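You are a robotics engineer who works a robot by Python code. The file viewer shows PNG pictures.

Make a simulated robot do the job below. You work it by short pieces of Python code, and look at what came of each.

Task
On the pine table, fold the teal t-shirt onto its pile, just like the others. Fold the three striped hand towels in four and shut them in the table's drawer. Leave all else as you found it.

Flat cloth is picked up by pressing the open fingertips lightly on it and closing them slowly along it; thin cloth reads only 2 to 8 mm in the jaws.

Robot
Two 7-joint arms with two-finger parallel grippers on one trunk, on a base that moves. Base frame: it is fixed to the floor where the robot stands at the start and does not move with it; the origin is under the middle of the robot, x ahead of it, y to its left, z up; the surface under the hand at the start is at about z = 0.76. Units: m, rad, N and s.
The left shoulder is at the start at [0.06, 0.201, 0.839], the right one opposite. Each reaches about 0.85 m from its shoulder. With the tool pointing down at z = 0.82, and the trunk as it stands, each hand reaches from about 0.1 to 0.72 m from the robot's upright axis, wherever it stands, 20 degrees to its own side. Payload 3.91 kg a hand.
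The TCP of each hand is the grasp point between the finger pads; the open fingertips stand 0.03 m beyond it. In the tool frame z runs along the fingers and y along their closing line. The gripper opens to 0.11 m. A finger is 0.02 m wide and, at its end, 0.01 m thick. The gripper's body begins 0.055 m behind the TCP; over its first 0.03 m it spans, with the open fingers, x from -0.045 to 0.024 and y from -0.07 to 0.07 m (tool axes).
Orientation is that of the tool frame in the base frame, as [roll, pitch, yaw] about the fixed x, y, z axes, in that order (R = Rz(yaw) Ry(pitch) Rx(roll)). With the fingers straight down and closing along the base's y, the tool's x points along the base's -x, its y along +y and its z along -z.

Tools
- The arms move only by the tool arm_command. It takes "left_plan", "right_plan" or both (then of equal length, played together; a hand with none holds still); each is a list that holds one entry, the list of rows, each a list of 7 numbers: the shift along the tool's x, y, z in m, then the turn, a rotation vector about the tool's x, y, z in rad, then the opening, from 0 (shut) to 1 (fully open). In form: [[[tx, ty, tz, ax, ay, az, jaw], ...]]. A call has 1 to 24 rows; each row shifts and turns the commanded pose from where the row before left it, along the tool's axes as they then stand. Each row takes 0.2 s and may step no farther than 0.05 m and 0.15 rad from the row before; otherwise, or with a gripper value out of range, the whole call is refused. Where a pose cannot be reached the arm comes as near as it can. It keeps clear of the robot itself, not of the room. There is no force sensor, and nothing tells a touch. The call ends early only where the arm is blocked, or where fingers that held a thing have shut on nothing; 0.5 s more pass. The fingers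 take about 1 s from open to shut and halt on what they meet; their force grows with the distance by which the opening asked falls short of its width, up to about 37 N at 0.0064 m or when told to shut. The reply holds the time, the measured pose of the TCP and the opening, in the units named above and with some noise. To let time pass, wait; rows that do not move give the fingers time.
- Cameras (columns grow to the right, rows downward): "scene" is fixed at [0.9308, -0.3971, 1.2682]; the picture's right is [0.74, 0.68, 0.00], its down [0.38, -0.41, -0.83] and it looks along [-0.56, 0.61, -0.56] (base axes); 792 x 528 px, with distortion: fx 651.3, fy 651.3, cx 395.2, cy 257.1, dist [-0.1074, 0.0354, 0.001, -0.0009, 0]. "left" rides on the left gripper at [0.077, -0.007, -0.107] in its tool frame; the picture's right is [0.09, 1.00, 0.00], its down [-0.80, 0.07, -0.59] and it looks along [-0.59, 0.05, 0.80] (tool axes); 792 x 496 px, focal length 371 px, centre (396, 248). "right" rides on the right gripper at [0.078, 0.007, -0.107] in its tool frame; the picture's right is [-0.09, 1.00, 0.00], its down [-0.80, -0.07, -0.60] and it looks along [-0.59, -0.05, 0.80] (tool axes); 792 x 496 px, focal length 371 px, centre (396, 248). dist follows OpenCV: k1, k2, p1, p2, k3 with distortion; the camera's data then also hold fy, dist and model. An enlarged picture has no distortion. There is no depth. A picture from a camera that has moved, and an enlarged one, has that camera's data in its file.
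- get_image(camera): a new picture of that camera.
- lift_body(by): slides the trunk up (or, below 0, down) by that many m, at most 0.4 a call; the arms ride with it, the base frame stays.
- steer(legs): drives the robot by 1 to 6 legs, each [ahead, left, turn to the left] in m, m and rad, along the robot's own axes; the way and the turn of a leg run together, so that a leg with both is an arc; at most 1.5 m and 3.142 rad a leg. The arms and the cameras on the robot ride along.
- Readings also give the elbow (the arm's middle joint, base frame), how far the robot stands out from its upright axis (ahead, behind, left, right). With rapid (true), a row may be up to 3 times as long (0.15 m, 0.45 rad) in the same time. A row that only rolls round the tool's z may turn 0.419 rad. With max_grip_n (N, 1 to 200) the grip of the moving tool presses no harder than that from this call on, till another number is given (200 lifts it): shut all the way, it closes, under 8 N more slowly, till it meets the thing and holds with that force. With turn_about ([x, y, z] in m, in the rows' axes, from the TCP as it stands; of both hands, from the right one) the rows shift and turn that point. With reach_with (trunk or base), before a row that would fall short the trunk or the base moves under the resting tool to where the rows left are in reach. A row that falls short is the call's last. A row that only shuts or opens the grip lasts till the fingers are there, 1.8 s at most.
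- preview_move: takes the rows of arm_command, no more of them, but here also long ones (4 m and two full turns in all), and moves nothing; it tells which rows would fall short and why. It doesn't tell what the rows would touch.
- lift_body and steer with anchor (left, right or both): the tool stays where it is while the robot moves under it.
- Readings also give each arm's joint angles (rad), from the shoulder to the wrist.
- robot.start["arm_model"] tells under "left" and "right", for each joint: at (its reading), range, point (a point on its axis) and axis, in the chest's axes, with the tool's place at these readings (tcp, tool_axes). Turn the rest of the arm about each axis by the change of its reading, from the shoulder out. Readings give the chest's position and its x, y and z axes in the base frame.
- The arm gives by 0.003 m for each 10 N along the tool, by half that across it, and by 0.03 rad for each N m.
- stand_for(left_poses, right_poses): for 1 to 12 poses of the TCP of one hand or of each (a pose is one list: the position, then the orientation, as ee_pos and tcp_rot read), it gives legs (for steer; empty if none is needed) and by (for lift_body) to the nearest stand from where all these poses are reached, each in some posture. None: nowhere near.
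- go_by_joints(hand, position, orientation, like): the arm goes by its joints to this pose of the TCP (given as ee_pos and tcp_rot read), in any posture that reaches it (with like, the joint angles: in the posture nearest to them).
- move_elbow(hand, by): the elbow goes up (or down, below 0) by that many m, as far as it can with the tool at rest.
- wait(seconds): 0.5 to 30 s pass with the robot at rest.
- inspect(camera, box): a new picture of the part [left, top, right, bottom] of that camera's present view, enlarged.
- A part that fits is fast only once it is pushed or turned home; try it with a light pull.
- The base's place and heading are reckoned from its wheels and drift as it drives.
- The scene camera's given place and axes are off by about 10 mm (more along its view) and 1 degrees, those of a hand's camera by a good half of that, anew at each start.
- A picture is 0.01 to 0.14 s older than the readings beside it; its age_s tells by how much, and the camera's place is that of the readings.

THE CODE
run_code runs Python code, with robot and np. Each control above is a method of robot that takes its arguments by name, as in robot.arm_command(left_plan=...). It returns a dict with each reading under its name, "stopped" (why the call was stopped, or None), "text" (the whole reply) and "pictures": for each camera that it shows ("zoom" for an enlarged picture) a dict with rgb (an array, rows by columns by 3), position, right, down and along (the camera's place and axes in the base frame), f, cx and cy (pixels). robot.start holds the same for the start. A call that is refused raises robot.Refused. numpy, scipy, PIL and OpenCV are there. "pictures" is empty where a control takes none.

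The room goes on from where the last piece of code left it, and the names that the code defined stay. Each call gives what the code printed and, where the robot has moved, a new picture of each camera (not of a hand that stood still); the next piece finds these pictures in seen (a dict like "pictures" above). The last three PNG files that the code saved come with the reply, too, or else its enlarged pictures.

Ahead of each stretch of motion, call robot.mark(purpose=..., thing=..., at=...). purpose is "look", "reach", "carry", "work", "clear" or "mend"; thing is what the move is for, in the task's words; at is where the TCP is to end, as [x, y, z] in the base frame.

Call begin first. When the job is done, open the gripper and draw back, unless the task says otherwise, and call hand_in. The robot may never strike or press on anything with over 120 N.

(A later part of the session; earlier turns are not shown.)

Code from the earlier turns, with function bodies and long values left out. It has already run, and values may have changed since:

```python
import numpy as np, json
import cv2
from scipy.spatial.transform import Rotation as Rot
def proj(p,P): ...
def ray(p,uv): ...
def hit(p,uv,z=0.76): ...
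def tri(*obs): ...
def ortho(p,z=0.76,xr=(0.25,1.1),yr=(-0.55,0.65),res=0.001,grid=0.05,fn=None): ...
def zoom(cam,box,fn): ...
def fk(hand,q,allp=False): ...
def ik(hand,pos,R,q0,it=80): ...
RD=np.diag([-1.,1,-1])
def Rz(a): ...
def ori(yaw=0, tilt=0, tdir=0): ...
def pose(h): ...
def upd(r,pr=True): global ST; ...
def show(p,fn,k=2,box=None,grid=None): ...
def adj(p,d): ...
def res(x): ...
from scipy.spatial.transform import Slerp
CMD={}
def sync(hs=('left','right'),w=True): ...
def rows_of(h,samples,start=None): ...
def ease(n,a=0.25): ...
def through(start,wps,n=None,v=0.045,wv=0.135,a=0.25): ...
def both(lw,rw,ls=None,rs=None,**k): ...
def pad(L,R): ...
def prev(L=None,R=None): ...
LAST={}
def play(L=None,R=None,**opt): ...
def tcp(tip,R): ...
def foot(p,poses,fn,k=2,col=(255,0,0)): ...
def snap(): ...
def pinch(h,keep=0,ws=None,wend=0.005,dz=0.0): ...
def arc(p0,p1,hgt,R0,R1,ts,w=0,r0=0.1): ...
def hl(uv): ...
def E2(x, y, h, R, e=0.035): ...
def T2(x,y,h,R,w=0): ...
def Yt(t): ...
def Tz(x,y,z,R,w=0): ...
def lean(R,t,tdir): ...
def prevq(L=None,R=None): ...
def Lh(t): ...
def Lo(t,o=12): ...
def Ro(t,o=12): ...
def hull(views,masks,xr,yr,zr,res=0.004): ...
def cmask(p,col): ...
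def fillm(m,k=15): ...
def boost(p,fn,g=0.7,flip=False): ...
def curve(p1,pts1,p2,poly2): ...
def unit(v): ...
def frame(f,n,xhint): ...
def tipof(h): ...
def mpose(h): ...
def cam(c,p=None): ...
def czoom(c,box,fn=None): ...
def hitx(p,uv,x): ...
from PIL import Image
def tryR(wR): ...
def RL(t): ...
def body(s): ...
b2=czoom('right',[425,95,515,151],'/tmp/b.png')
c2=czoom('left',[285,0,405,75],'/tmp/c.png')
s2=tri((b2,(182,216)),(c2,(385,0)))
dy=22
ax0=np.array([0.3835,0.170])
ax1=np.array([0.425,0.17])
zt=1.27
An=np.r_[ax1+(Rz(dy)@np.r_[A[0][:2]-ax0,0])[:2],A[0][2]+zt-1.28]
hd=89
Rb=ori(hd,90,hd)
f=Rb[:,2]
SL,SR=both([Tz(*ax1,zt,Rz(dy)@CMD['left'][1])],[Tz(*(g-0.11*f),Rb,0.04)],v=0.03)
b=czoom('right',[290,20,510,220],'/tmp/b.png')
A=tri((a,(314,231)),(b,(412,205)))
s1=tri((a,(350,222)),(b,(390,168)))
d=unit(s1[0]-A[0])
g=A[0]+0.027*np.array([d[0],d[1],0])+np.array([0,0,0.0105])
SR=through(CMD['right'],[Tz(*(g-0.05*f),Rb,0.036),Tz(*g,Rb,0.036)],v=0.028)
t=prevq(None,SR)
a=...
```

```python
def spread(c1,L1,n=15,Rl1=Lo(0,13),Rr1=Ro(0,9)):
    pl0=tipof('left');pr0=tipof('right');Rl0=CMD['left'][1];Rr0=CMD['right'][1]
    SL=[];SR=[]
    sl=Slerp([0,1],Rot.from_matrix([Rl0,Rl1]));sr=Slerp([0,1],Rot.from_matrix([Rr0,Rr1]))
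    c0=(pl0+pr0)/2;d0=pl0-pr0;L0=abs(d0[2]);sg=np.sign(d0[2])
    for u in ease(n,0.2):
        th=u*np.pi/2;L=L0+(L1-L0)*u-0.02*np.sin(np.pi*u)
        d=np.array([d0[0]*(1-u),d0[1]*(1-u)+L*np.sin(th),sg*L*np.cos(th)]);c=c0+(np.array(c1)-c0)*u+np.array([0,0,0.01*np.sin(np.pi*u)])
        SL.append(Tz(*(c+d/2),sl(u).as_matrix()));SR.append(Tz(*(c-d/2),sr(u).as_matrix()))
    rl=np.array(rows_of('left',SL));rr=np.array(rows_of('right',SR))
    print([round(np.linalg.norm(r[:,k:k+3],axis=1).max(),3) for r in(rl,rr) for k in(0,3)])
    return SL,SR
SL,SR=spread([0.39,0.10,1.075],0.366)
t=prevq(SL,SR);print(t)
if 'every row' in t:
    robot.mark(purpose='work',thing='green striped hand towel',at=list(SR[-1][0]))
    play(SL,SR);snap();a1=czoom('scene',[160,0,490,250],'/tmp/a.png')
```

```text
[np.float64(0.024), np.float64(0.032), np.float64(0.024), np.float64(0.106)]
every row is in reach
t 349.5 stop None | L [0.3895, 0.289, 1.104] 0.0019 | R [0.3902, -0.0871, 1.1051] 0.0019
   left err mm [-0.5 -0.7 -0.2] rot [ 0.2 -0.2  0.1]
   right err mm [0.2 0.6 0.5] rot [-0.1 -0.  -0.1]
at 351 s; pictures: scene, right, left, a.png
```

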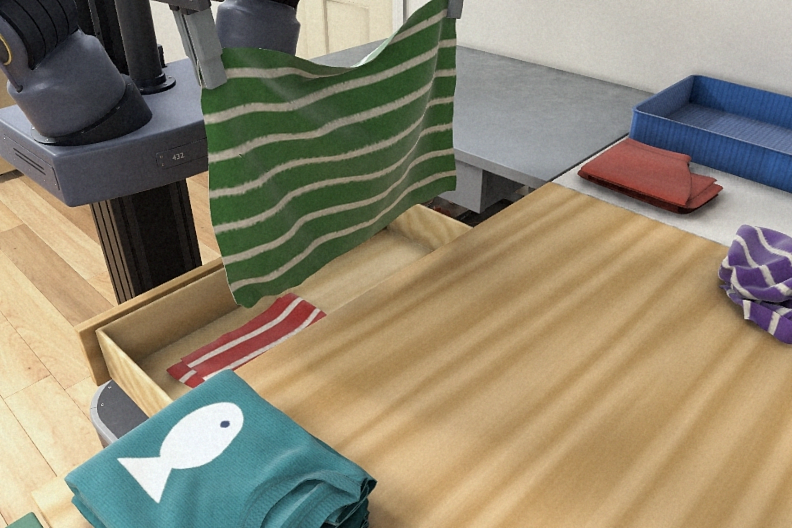

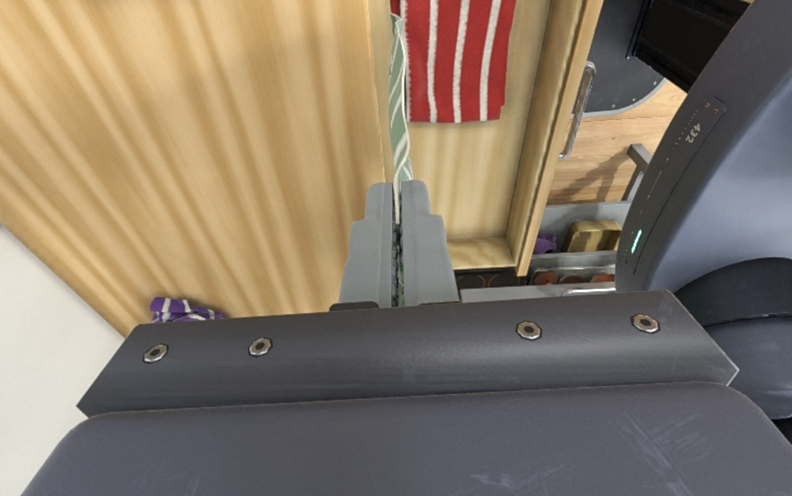

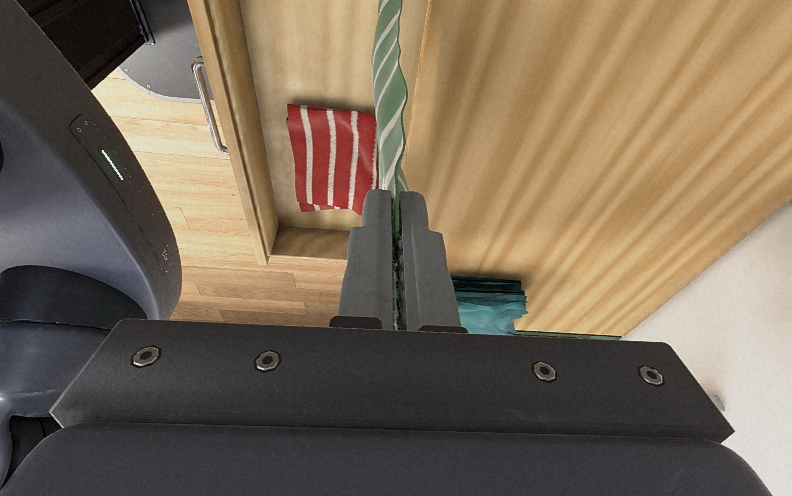

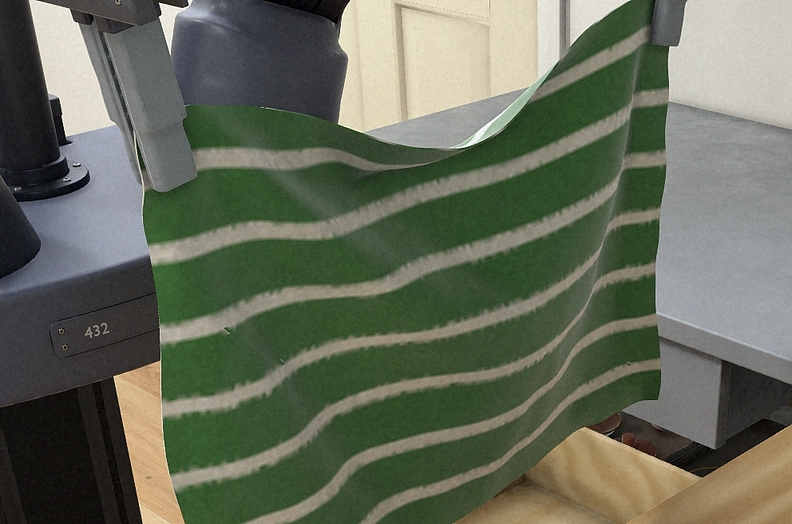

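```python
a2=czoom('scene',[180,20,500,330],'/tmp/a.png');Sc=LAST['scene']
ys=np.arange(0.36,-0.16,-0.0006);zs=np.arange(1.16,0.76,-0.0006);Z,Y=np.meshgrid(zs,ys,indexing='ij')
uv=np.nan_to_num(proj(Sc,np.stack([np.full_like(Y,0.39),Y,Z],-1)).astype(np.float32),nan=-10)
im=cv2.remap(Sc['rgb'],uv[...,0],uv[...,1],cv2.INTER_CUBIC)
for y in np.arange(-0.15,0.36,0.05):
    c_=int((0.36-y)/0.0006);cv2.line(im,(c_,0),(c_,im.shape[0]),(255,255,0),1);cv2.putText(im,f'{y:.2f}',(c_+2,12),0,0.4,(255,0,0))
for z in np.arange(0.8,1.16,0.05):
    r_=int((1.16-z)/0.0006);cv2.line(im,(0,r_),(im.shape[1],r_),(255,255,0),1);cv2.putText(im,f'{z:.2f}',(2,r_-2),0,0.4,(255,0,0))
Image.fromarray(im).save('/tmp/o.png')
```

```text
at 351 s; pictures: a.png, o.png
```

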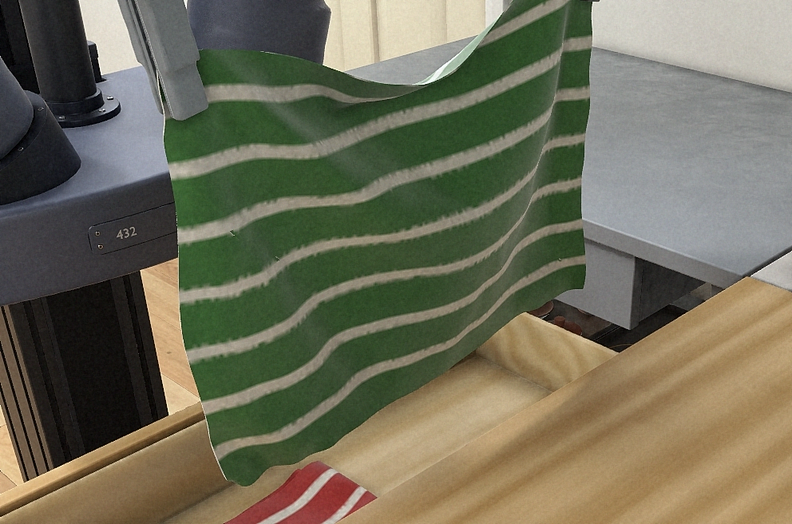

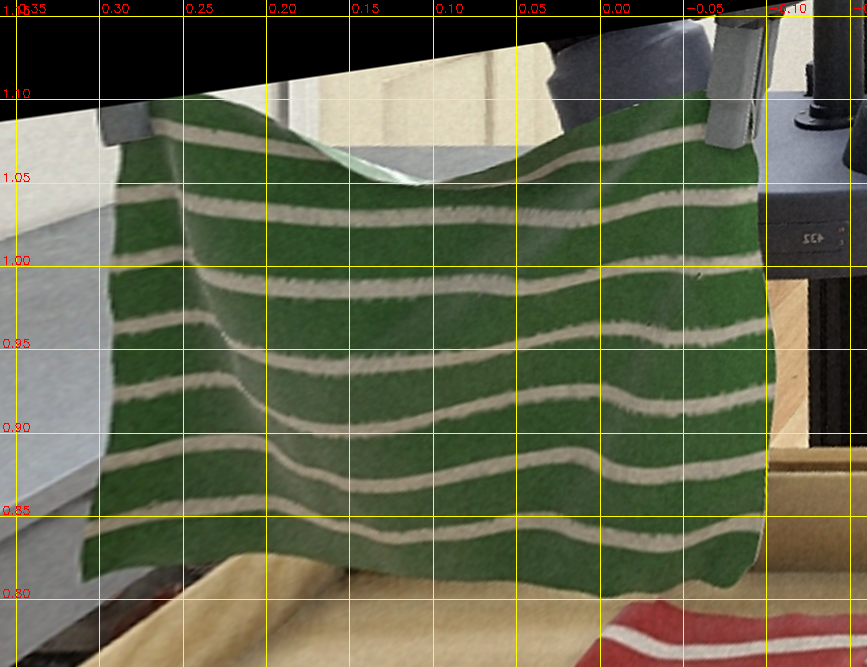

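```python
def pair(x,z,t,half=0.191,yc=0.10,ol=13,orr=9,dx=0.0):
    return Tz(x+dx,yc+half,z,Lo(t,ol)),Tz(x-dx,yc-half,z,Ro(t,orr))
P=[pair(0.38,1.04,0,0.189),pair(0.385,0.992,0),pair(0.44,0.982,0),pair(0.505,0.962,0),pair(0.565,0.93,2),pair(0.612,0.897,6),pair(0.64,0.872,10)]
SL,SR=both([p[0] for p in P],[p[1] for p in P],v=0.028)
print(len(SL),prevq(SL,SR))
robot.mark(purpose='work',thing='green striped hand towel',at=list(SL[-1][0]))
play(SL,SR);snap()
ortho(LAST['scene'],0.758,(0.36,0.72),(-0.18,0.40),0.0006,0.05,'/tmp/o.png');
```

```text
16 every row is in reach
t 355.2 stop None | L [0.6355, 0.2972, 0.9011] 0.0019 | R [0.6347, -0.0961, 0.9007] 0.0019
   left err mm [ 0.6 -0.5  0.3] rot [ 0.  -0.3  0.1]
   right err mm [-0.2 -0.4 -0.5] rot [ 0.2  0.1 -0.1]
at 356 s; pictures: scene, right, left, o.png
```

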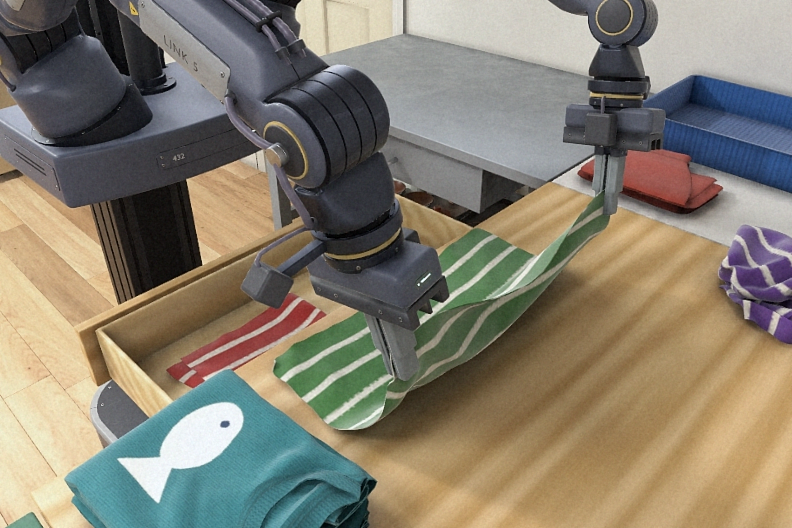

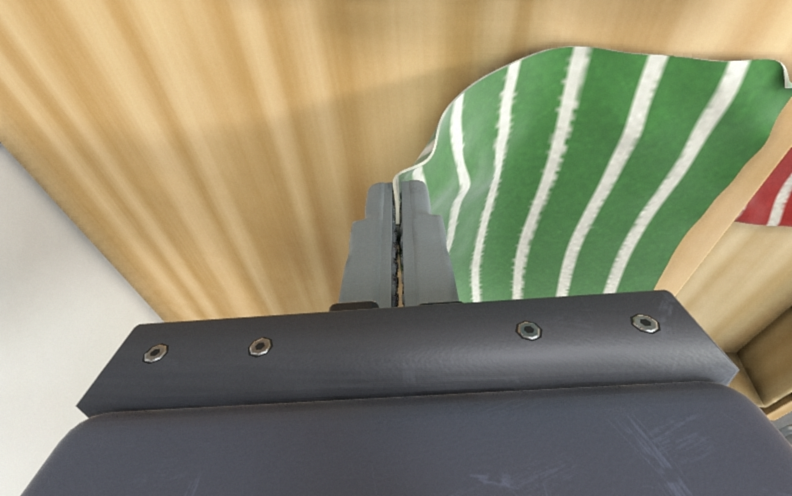

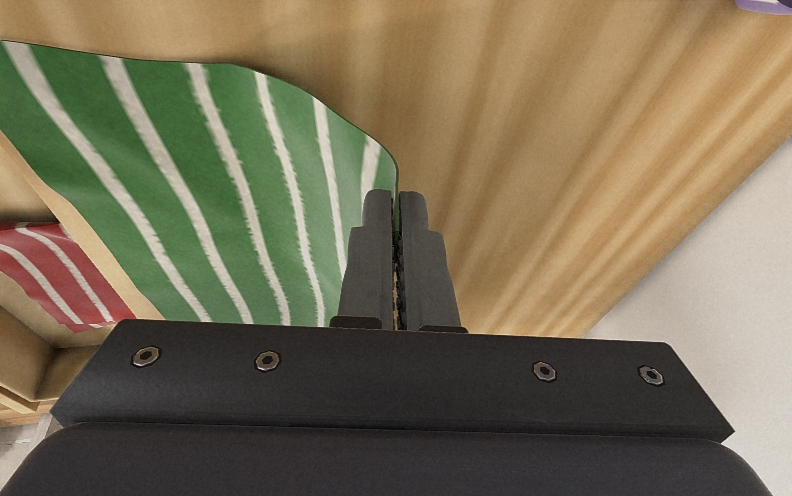

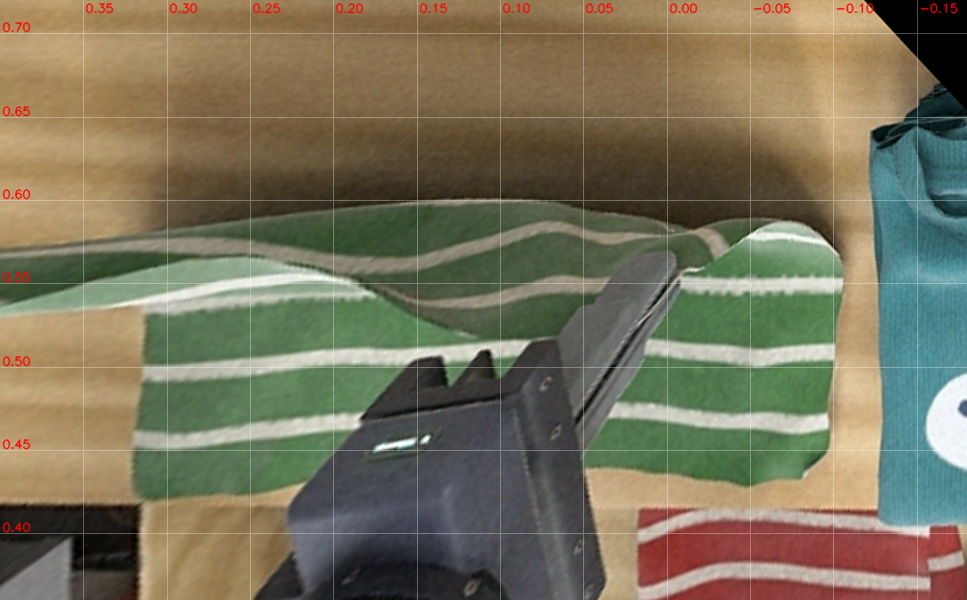

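```python
i1=ortho(LAST['left'],0.758,(0.38,0.60),(-0.15,0.36),0.0006,0.05);i2=ortho(LAST['right'],0.758,(0.38,0.60),(-0.15,0.36),0.0006,0.05)
Image.fromarray(np.vstack([i1,i2])).save('/tmp/o.png')
z=czoom('right',[640,20,792,140],'/tmp/a.png')
```

```text
at 356 s; pictures: o.png, a.png
```

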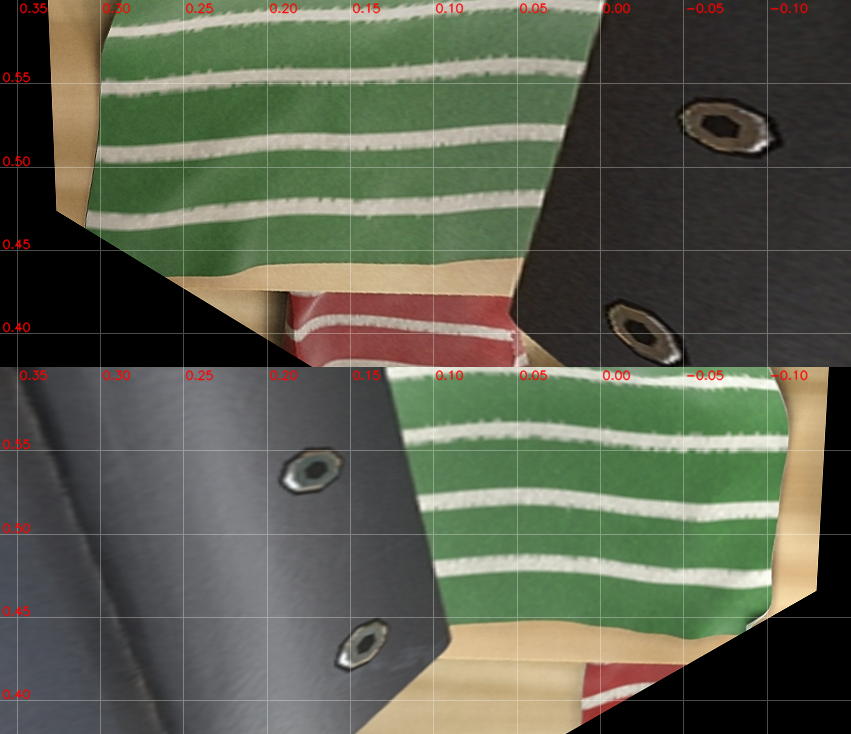

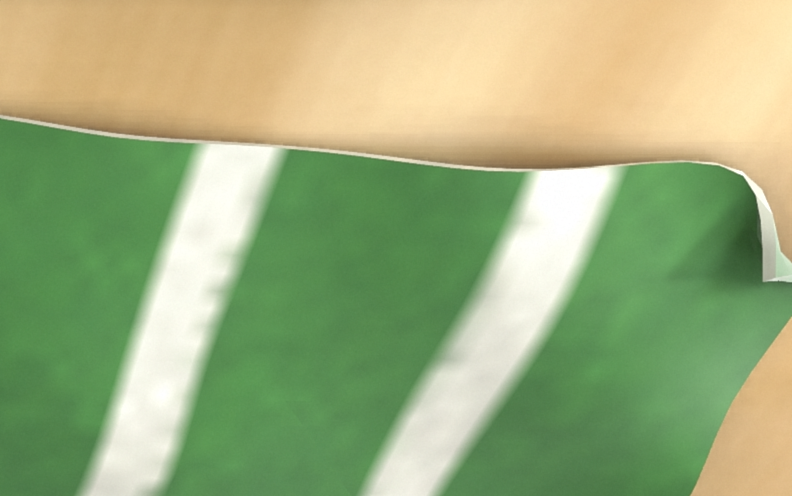

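```python
P=[pair(0.615,0.843,20,yc=0.101),pair(0.565,0.82,32,yc=0.102,dx=-0.001),pair(0.51,0.797,44,yc=0.103,dx=-0.002),pair(0.464,0.777,54,yc=0.104,dx=-0.003)]
SL,SR=both([p[0] for p in P],[p[1] for p in P],v=0.024,wv=0.1)
print(len(SL),prevq(SL,SR))
robot.mark(purpose='work',thing='green striped hand towel',at=list(SL[-1][0]))
play(SL,SR);snap()
ortho(LAST['scene'],0.76,(0.36,0.72),(-0.18,0.40),0.0006,0.05,'/tmp/o.png');
```

```text
11 every row is in reach
t 358.2 stop None | L [0.4379, 0.3012, 0.7938] 0.0019 | R [0.4425, -0.0916, 0.7947] 0.0019
   left err mm [ 0.5 -0.5 -0.4] rot [-0.3 -0.  -0.1]
   right err mm [-0.5  0.1  0.3] rot [ 0.  -0.1 -0.1]
at 358 s; pictures: scene, right, left, o.png
```

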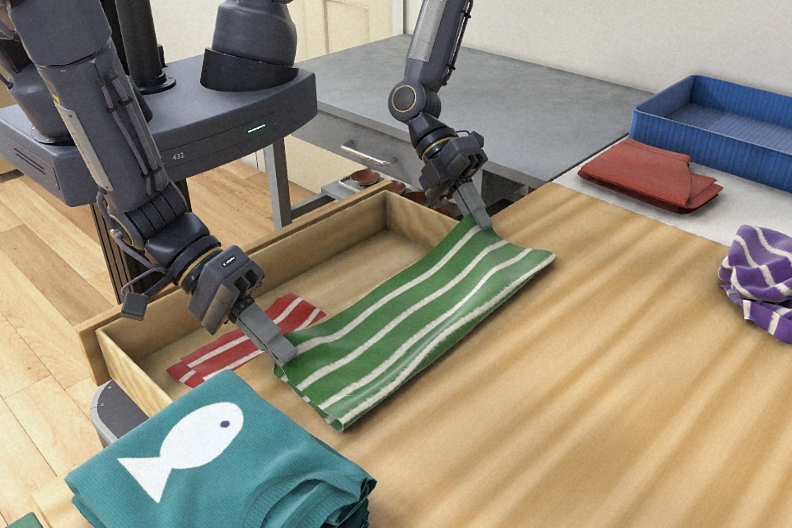

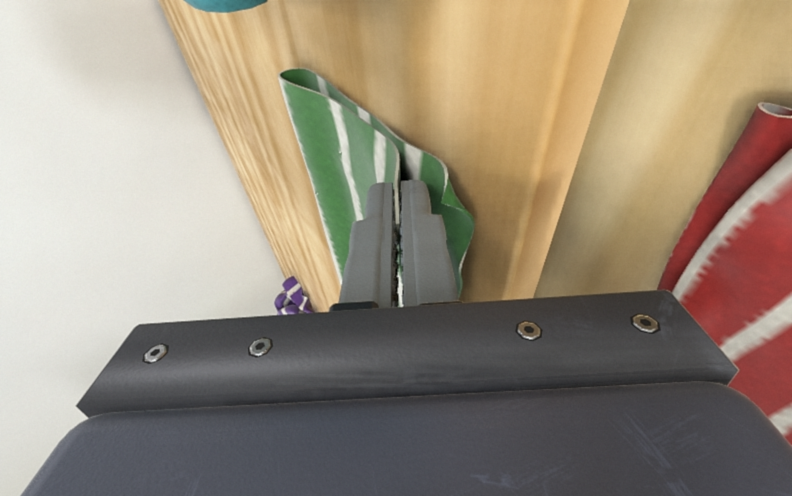

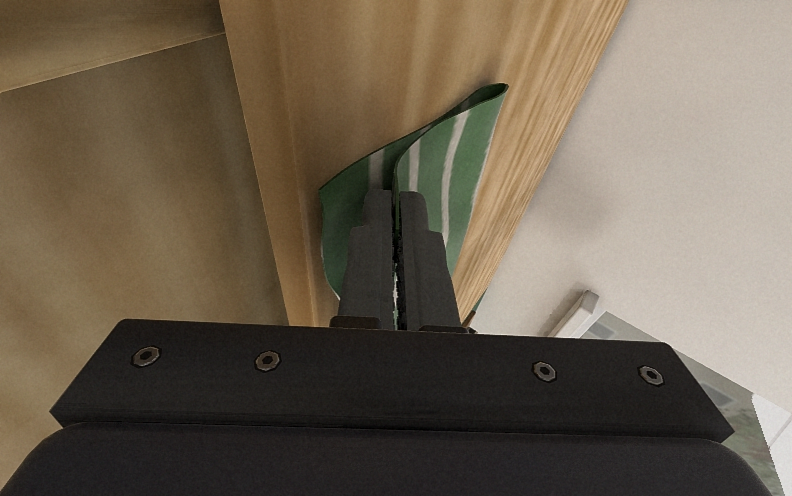

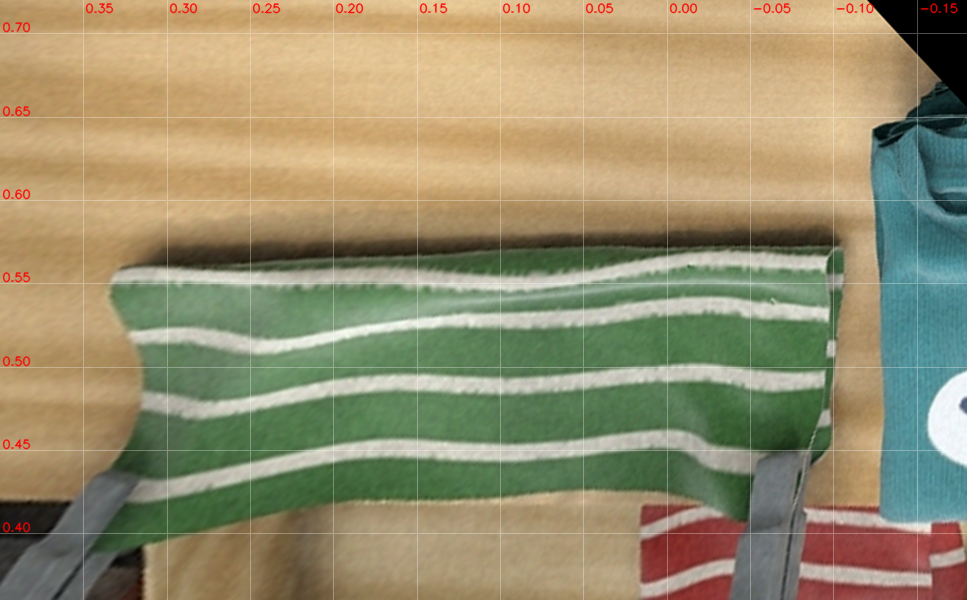

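```python
pl,pr=pair(0.467,0.777,54,yc=0.104,dx=-0.003)
relL=[(pl[0],pl[1],0.02)];relR=[(pr[0],pr[1],0.02)]
def RRt(t):return ori(0,t,90)
def laypath(sg,ywall,Rf,zf=0.644,x=0.308,yend=0.205):
    # sg=+1: ends trail toward +y (left wall)
    W=[(0.065,0.925,0),(0.068,0.86,0),(0.01,0.835,4),(-0.06,0.818+(zf-0.644),10),(-0.12,0.795+(zf-0.644),18),(-0.165,0.76+(zf-0.644),29),(-0.2,0.71+(zf-0.644),41),(-0.215,0.673+(zf-0.644),45)]
    return [Tz(x,ywall+sg*a,z,Rf(t)) for a,z,t in W]
for h in ('left','right'):
    W=[Tz(0.50,0.104,0.77,RD),Tz(0.49,0.12,0.93,RD),Tz(0.39,0.30,0.95,RD)]+laypath(1,0.362,RRt)
    S=through(CMD[h],[Tz(0.43,0.104+(0.19 if h=='left' else -0.19),0.83,CMD[h][1])]+W,v=0.14,wv=0.42)
    S=[CMD[h]];rows=[]
    K=[Tz(0.43,0.104+(0.19 if h=='left' else -0.19),0.83,CMD[h][1])]+W
    other='right' if h=='left' else 'left'
    O=[Tz(0.40,-0.2,0.9,ori(90,30,90))]+[Tz(0.3,-0.35,0.9,ori(90,30,90))]*(len(K)-1) if other=='right' else [Tz(0.40,0.4,0.9,ori(-90,30,-90))]+[Tz(0.45,0.62,1.0,ori(-90,30,-90))]*(len(K)-1)
    print(h,prevq(K,O) if h=='left' else prevq(O,K))
```

```text
left every row is in reach
right every row is in reach
at 358 s; pictures: scene
```

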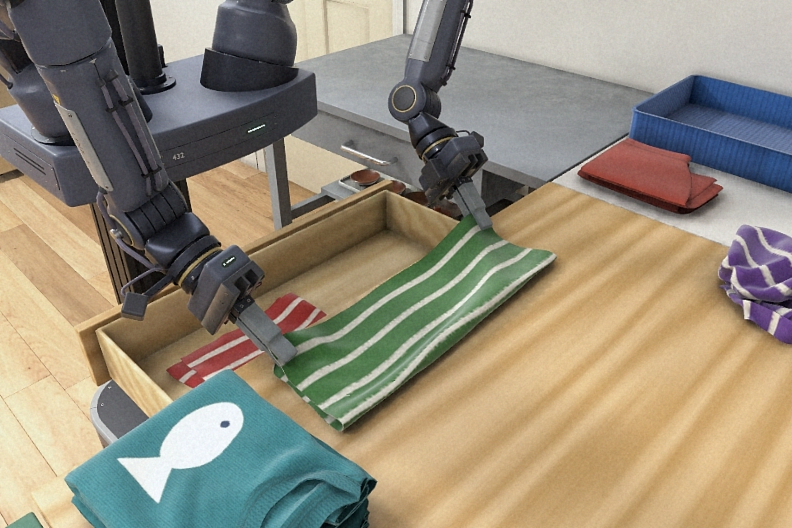

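```python
a1,a2_=pair(0.445,0.786,54,yc=0.104,dx=-0.003),pair(0.415,0.812,50,yc=0.104,dx=-0.003)
w=lambda s,x:(s[0],s[1],x)
RR=through(relR[-1],[w(a1[1],0.022),w(a2_[1],0.03),Tz(0.42,-0.03,0.865,lean(ori(55,5,90),25,0),0.06),Tz(0.475,0.104,0.88,RD,0.10)],v=0.04)
LL=through(relL[-1],[w(a1[0],0.022),w(a2_[0],0.03),Tz(0.39,0.40,0.90,Lo(25,20),0.06),Tz(0.35,0.58,0.97,ori(-90,22,-90),0.08)],v=0.04)
SL,SR=relL+LL,relR+RR
print(len(SL),len(SR),prevq(SL,SR))
robot.mark(purpose='clear',thing='green striped hand towel',at=list(SR[-1][0]))
play(SL,SR);snap()
ortho(LAST['right'],0.76,(0.38,0.68),(-0.18,0.40),0.0006,0.05,'/tmp/o.png');
```

```text
13 19 every row is in reach
t 362.9 stop None | L [0.35, 0.5915, 0.9967] 0.0784 | R [0.4755, 0.1051, 0.9105] 0.0984
   left err mm [ 0.   0.3 -1.1] rot [-0.  -0.3  0.2]
   right err mm [0.5 1.1 0.5] rot [ 0.   0.1 -0.3]
at 363 s; pictures: scene, right, left, o.png
```

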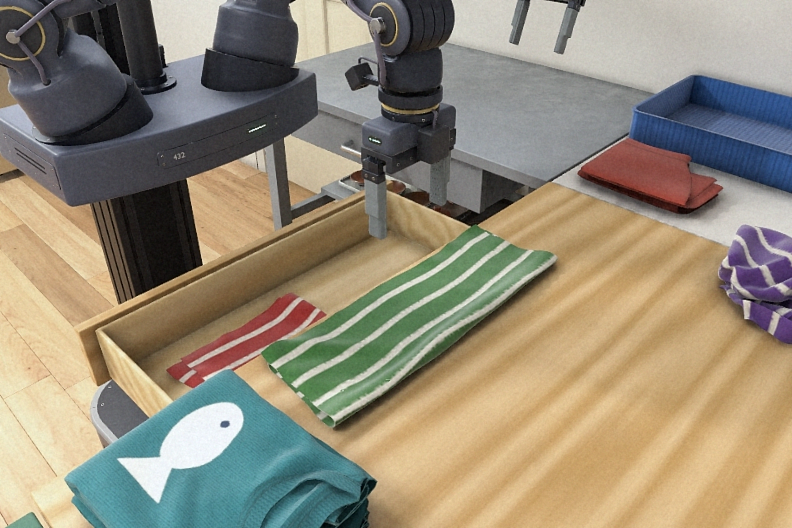

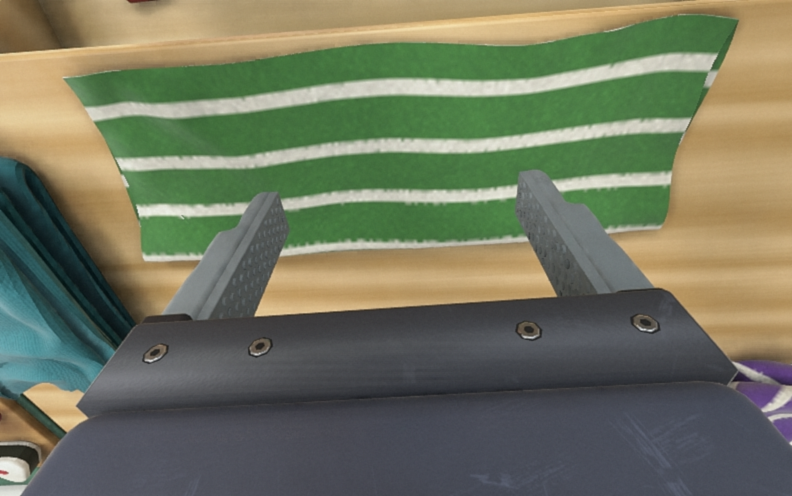

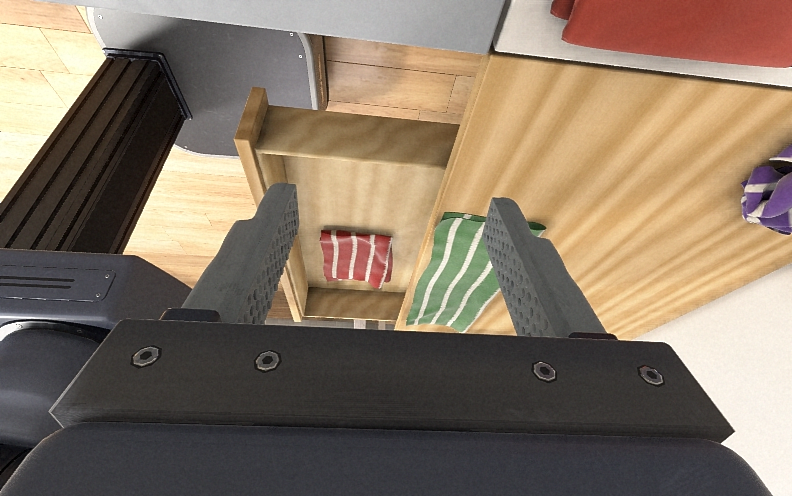

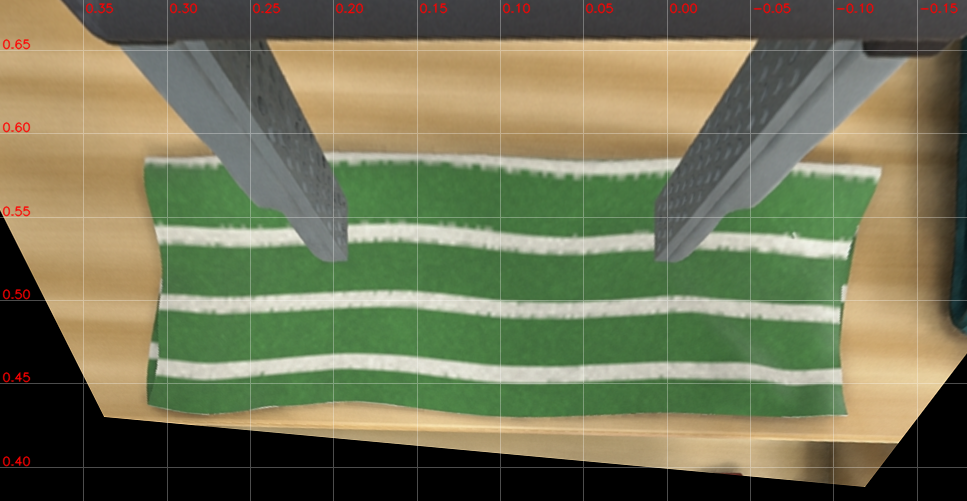

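```python
Rp=ori(-0.6,0,0);px,py=0.505,0.0995
S=through(CMD['right'],[Tz(0.50,py,0.80,Rp,0.10),Tz(px,py,0.772,Rp,0.10)],v=0.04)+[Tz(px,py,0.763,Rp,0.10),Tz(px,py,0.757,Rp,0.10)]
S+=[Tz(px,py,0.757-0.0001*(i+1),Rp,w_) for i,w_ in enumerate([0.093,0.086,0.079,0.072,0.065,0.058,0.051])]
print(prevq(None,S))
robot.mark(purpose='work',thing='green striped hand towel',at=list(S[-1][0]))
play(None,S);snap()
z1=czoom('scene',[300,220,540,380],'/tmp/a.png')
```

```text
every row is in reach
t 367.4 stop None | L [0.3498, 0.5914, 0.9968] 0.0784 | R [0.5068, 0.0999, 0.7918] 0.0492
   right err mm [1.8 0.4 5.5] rot [-0.  -0.2 -0.1]
at 367 s; pictures: scene, right, a.png
```

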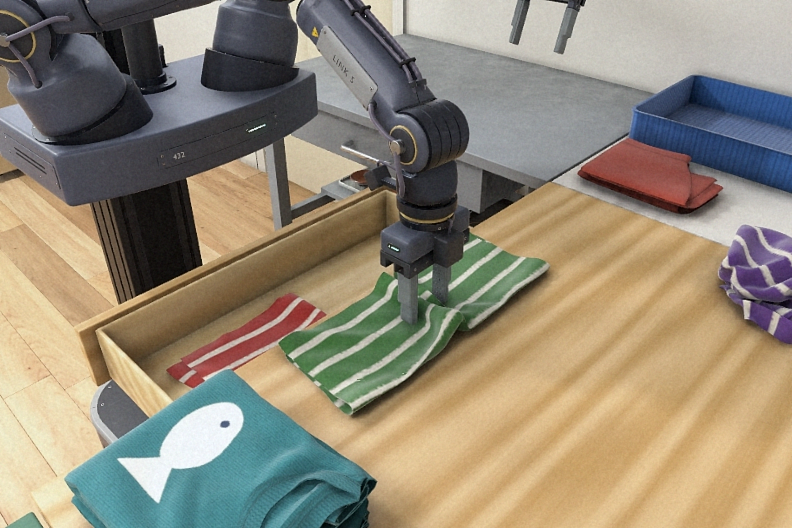

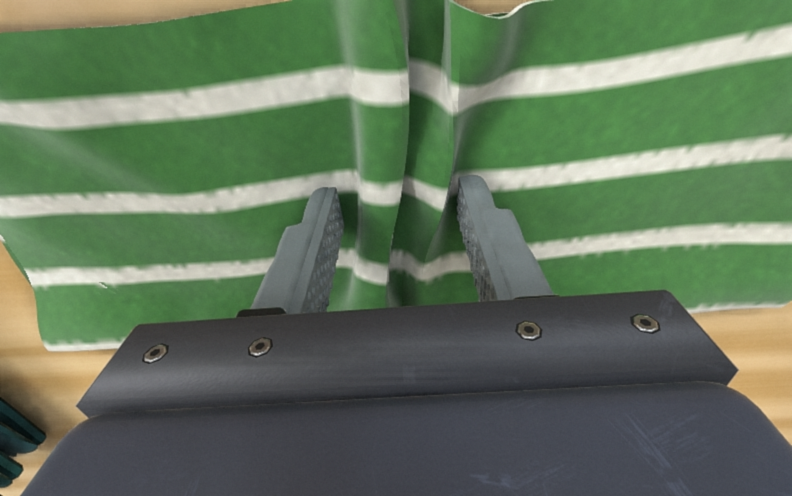

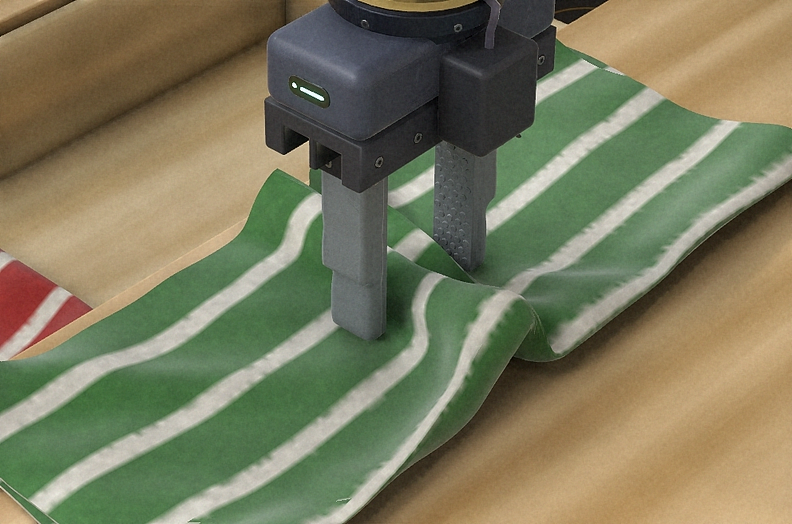

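```python
S=[Tz(px,py,0.7563+0.0001*(i+1),Rp,w_) for i,w_ in enumerate([0.060,0.068,0.076,0.083])]
robot.mark(purpose='mend',thing='green striped hand towel',at=list(S[-1][0]))
play(None,S);snap()
z1=czoom('scene',[300,220,540,380],'/tmp/a.png')
```

```text
t 369.4 stop None | L [0.3498, 0.5915, 0.9969] 0.0784 | R [0.5067, 0.1005, 0.7918] 0.0826
   right err mm [1.7 1.  5.1] rot [-0.  -0.3 -0. ]
at 369 s; pictures: scene, right, a.png
```

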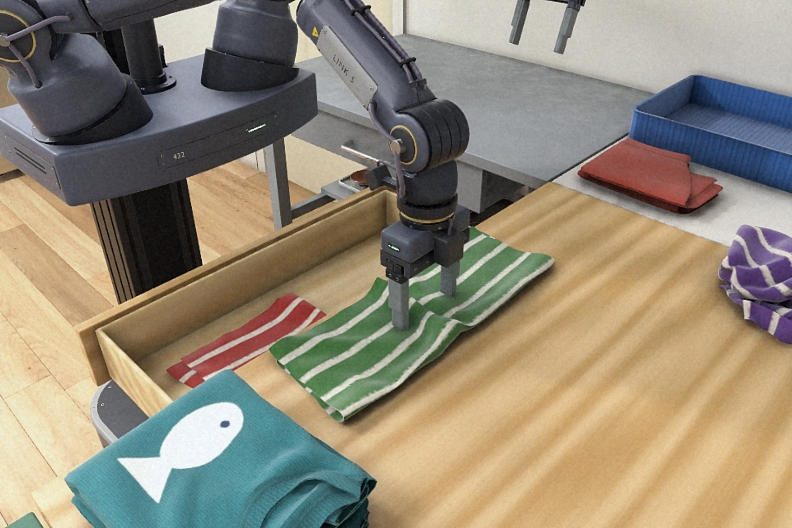

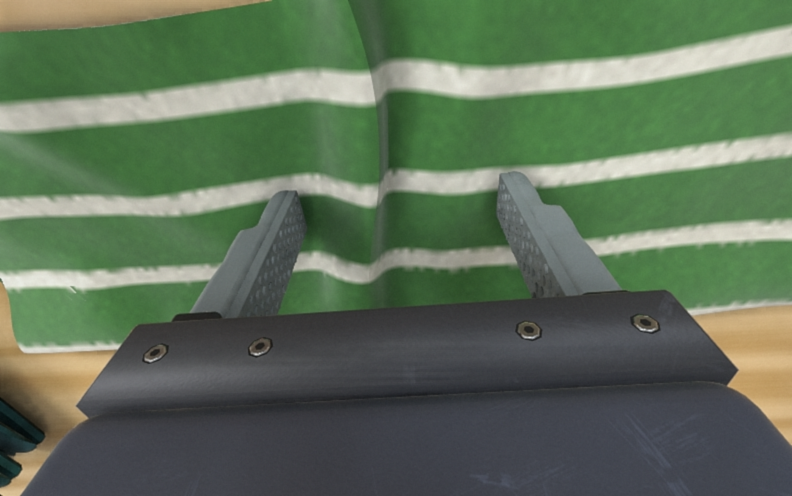

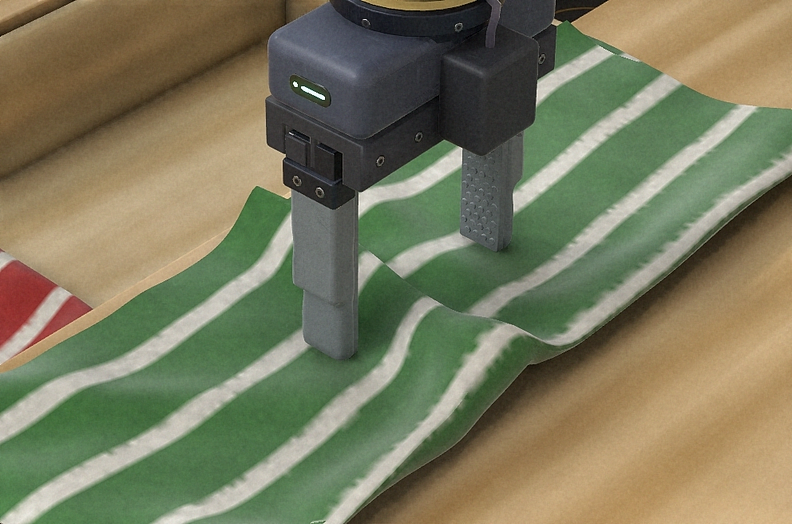

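```python
S=[Tz(px,py,0.7566-0.00005*(i+1),Rp,w_) for i,w_ in enumerate(np.arange(0.079,0.046,-0.004))]
robot.mark(purpose='work',thing='green striped hand towel',at=list(S[-1][0]))
play(None,S);snap()
z1=czoom('scene',[300,220,540,380],'/tmp/a.png')
```

```text
t 373.4 stop None | L [0.3497, 0.5915, 0.9969] 0.0784 | R [0.5068, 0.1001, 0.7918] 0.0458
   right err mm [1.8 0.6 5.6] rot [-0.  -0.3 -0.1]
at 373 s; pictures: scene, right, a.png
```

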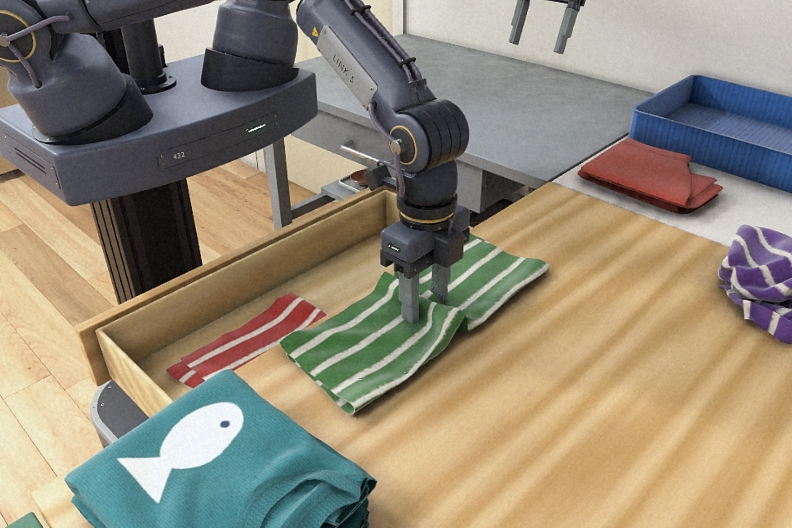

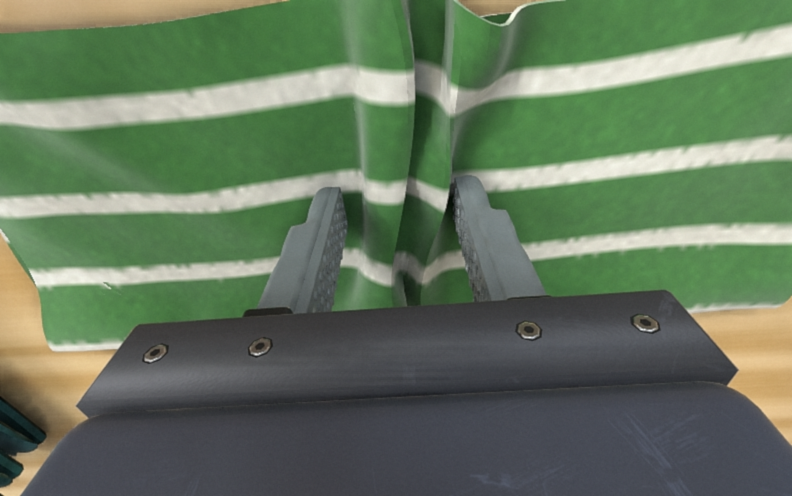

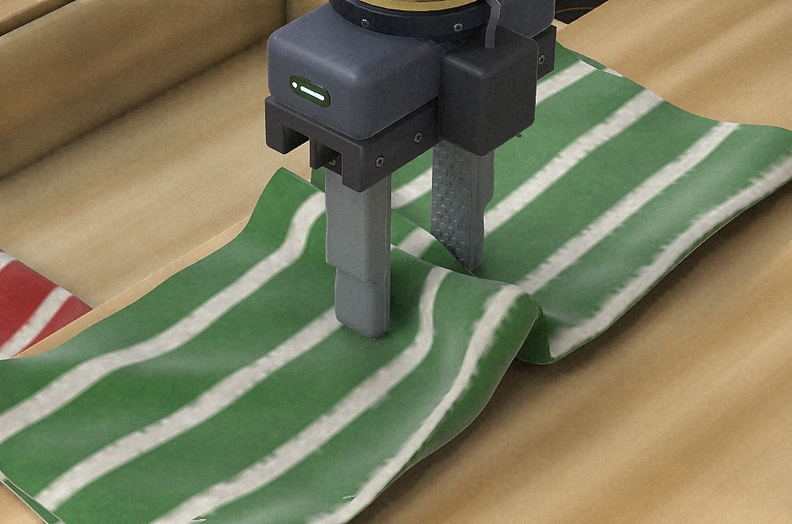

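```python
S=[Tz(px,py,0.7561-0.00005*(i+1),Rp,w_) for i,w_ in enumerate([0.041,0.036,0.031,0.026,0.022])]
play(None,S);snap()
z1=czoom('scene',[340,240,500,350],'/tmp/a.png');z2=czoom('left',[400,200,560,310],'/tmp/b.png')
```

```text
t 375.8 stop None | L [0.3498, 0.5914, 0.9969] 0.0784 | R [0.5067, 0.1001, 0.7918] 0.0211
   right err mm [1.7 0.6 5.9] rot [-0.1 -0.4  0.2]
at 376 s; pictures: scene, right, a.png, b.png
```

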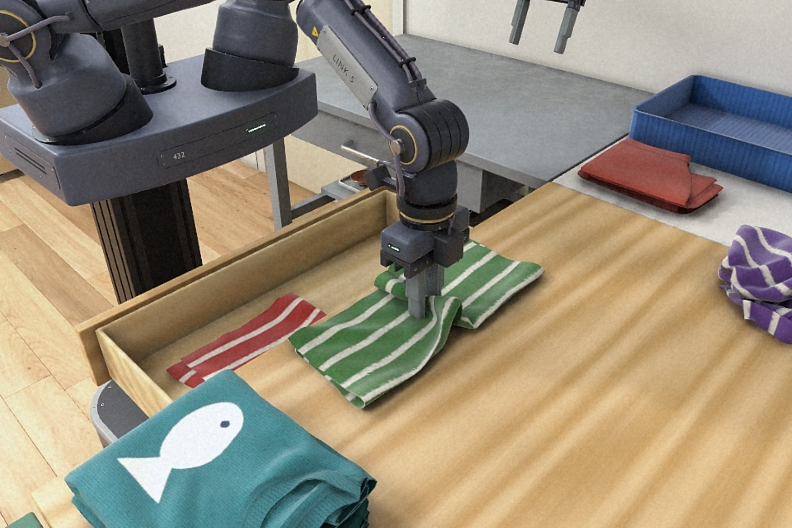

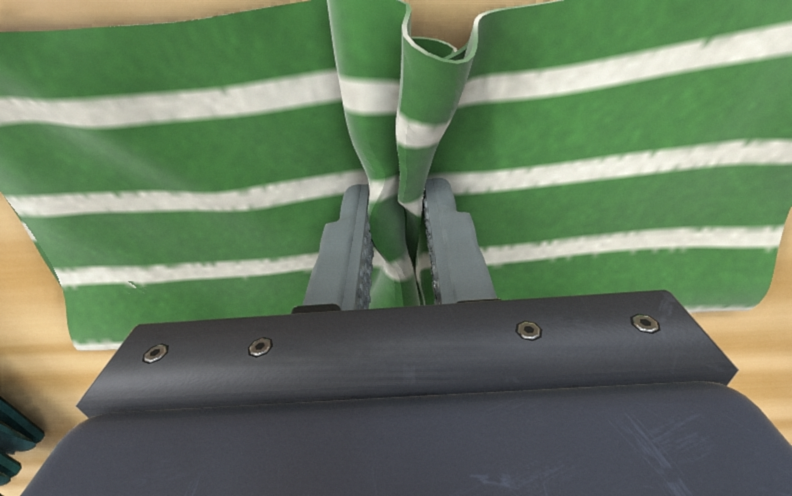

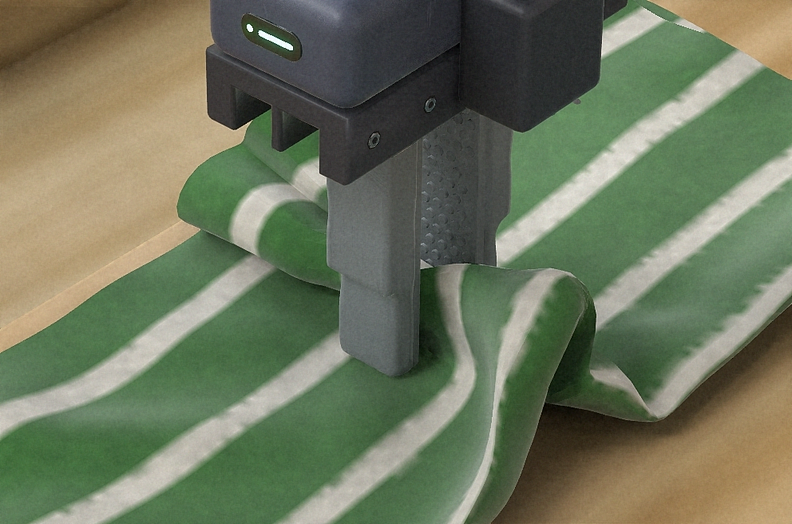

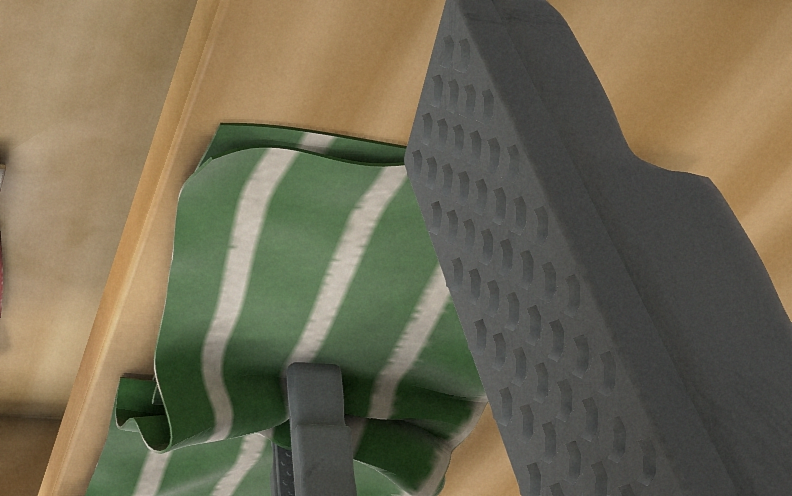

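```python
S=[Tz(px,py,0.7560+0.0002*(i+1),Rp,w_) for i,w_ in enumerate([0.034,0.047,0.060,0.073,0.083,0.088])]
robot.mark(purpose='mend',thing='green striped hand towel',at=list(S[-1][0]))
play(None,S);snap()
z1=czoom('scene',[300,220,540,380],'/tmp/a.png')
ortho(LAST['right'],0.762,(0.43,0.60),(-0.02,0.22),0.0003,0.01,'/tmp/o.png');
```

```text
t 378.6 stop None | L [0.3498, 0.5915, 0.9969] 0.0784 | R [0.5066, 0.0999, 0.7918] 0.088
   right err mm [1.6 0.4 4.6] rot [ 0.  -0.2 -0. ]
at 379 s; pictures: scene, right, a.png, o.png
```

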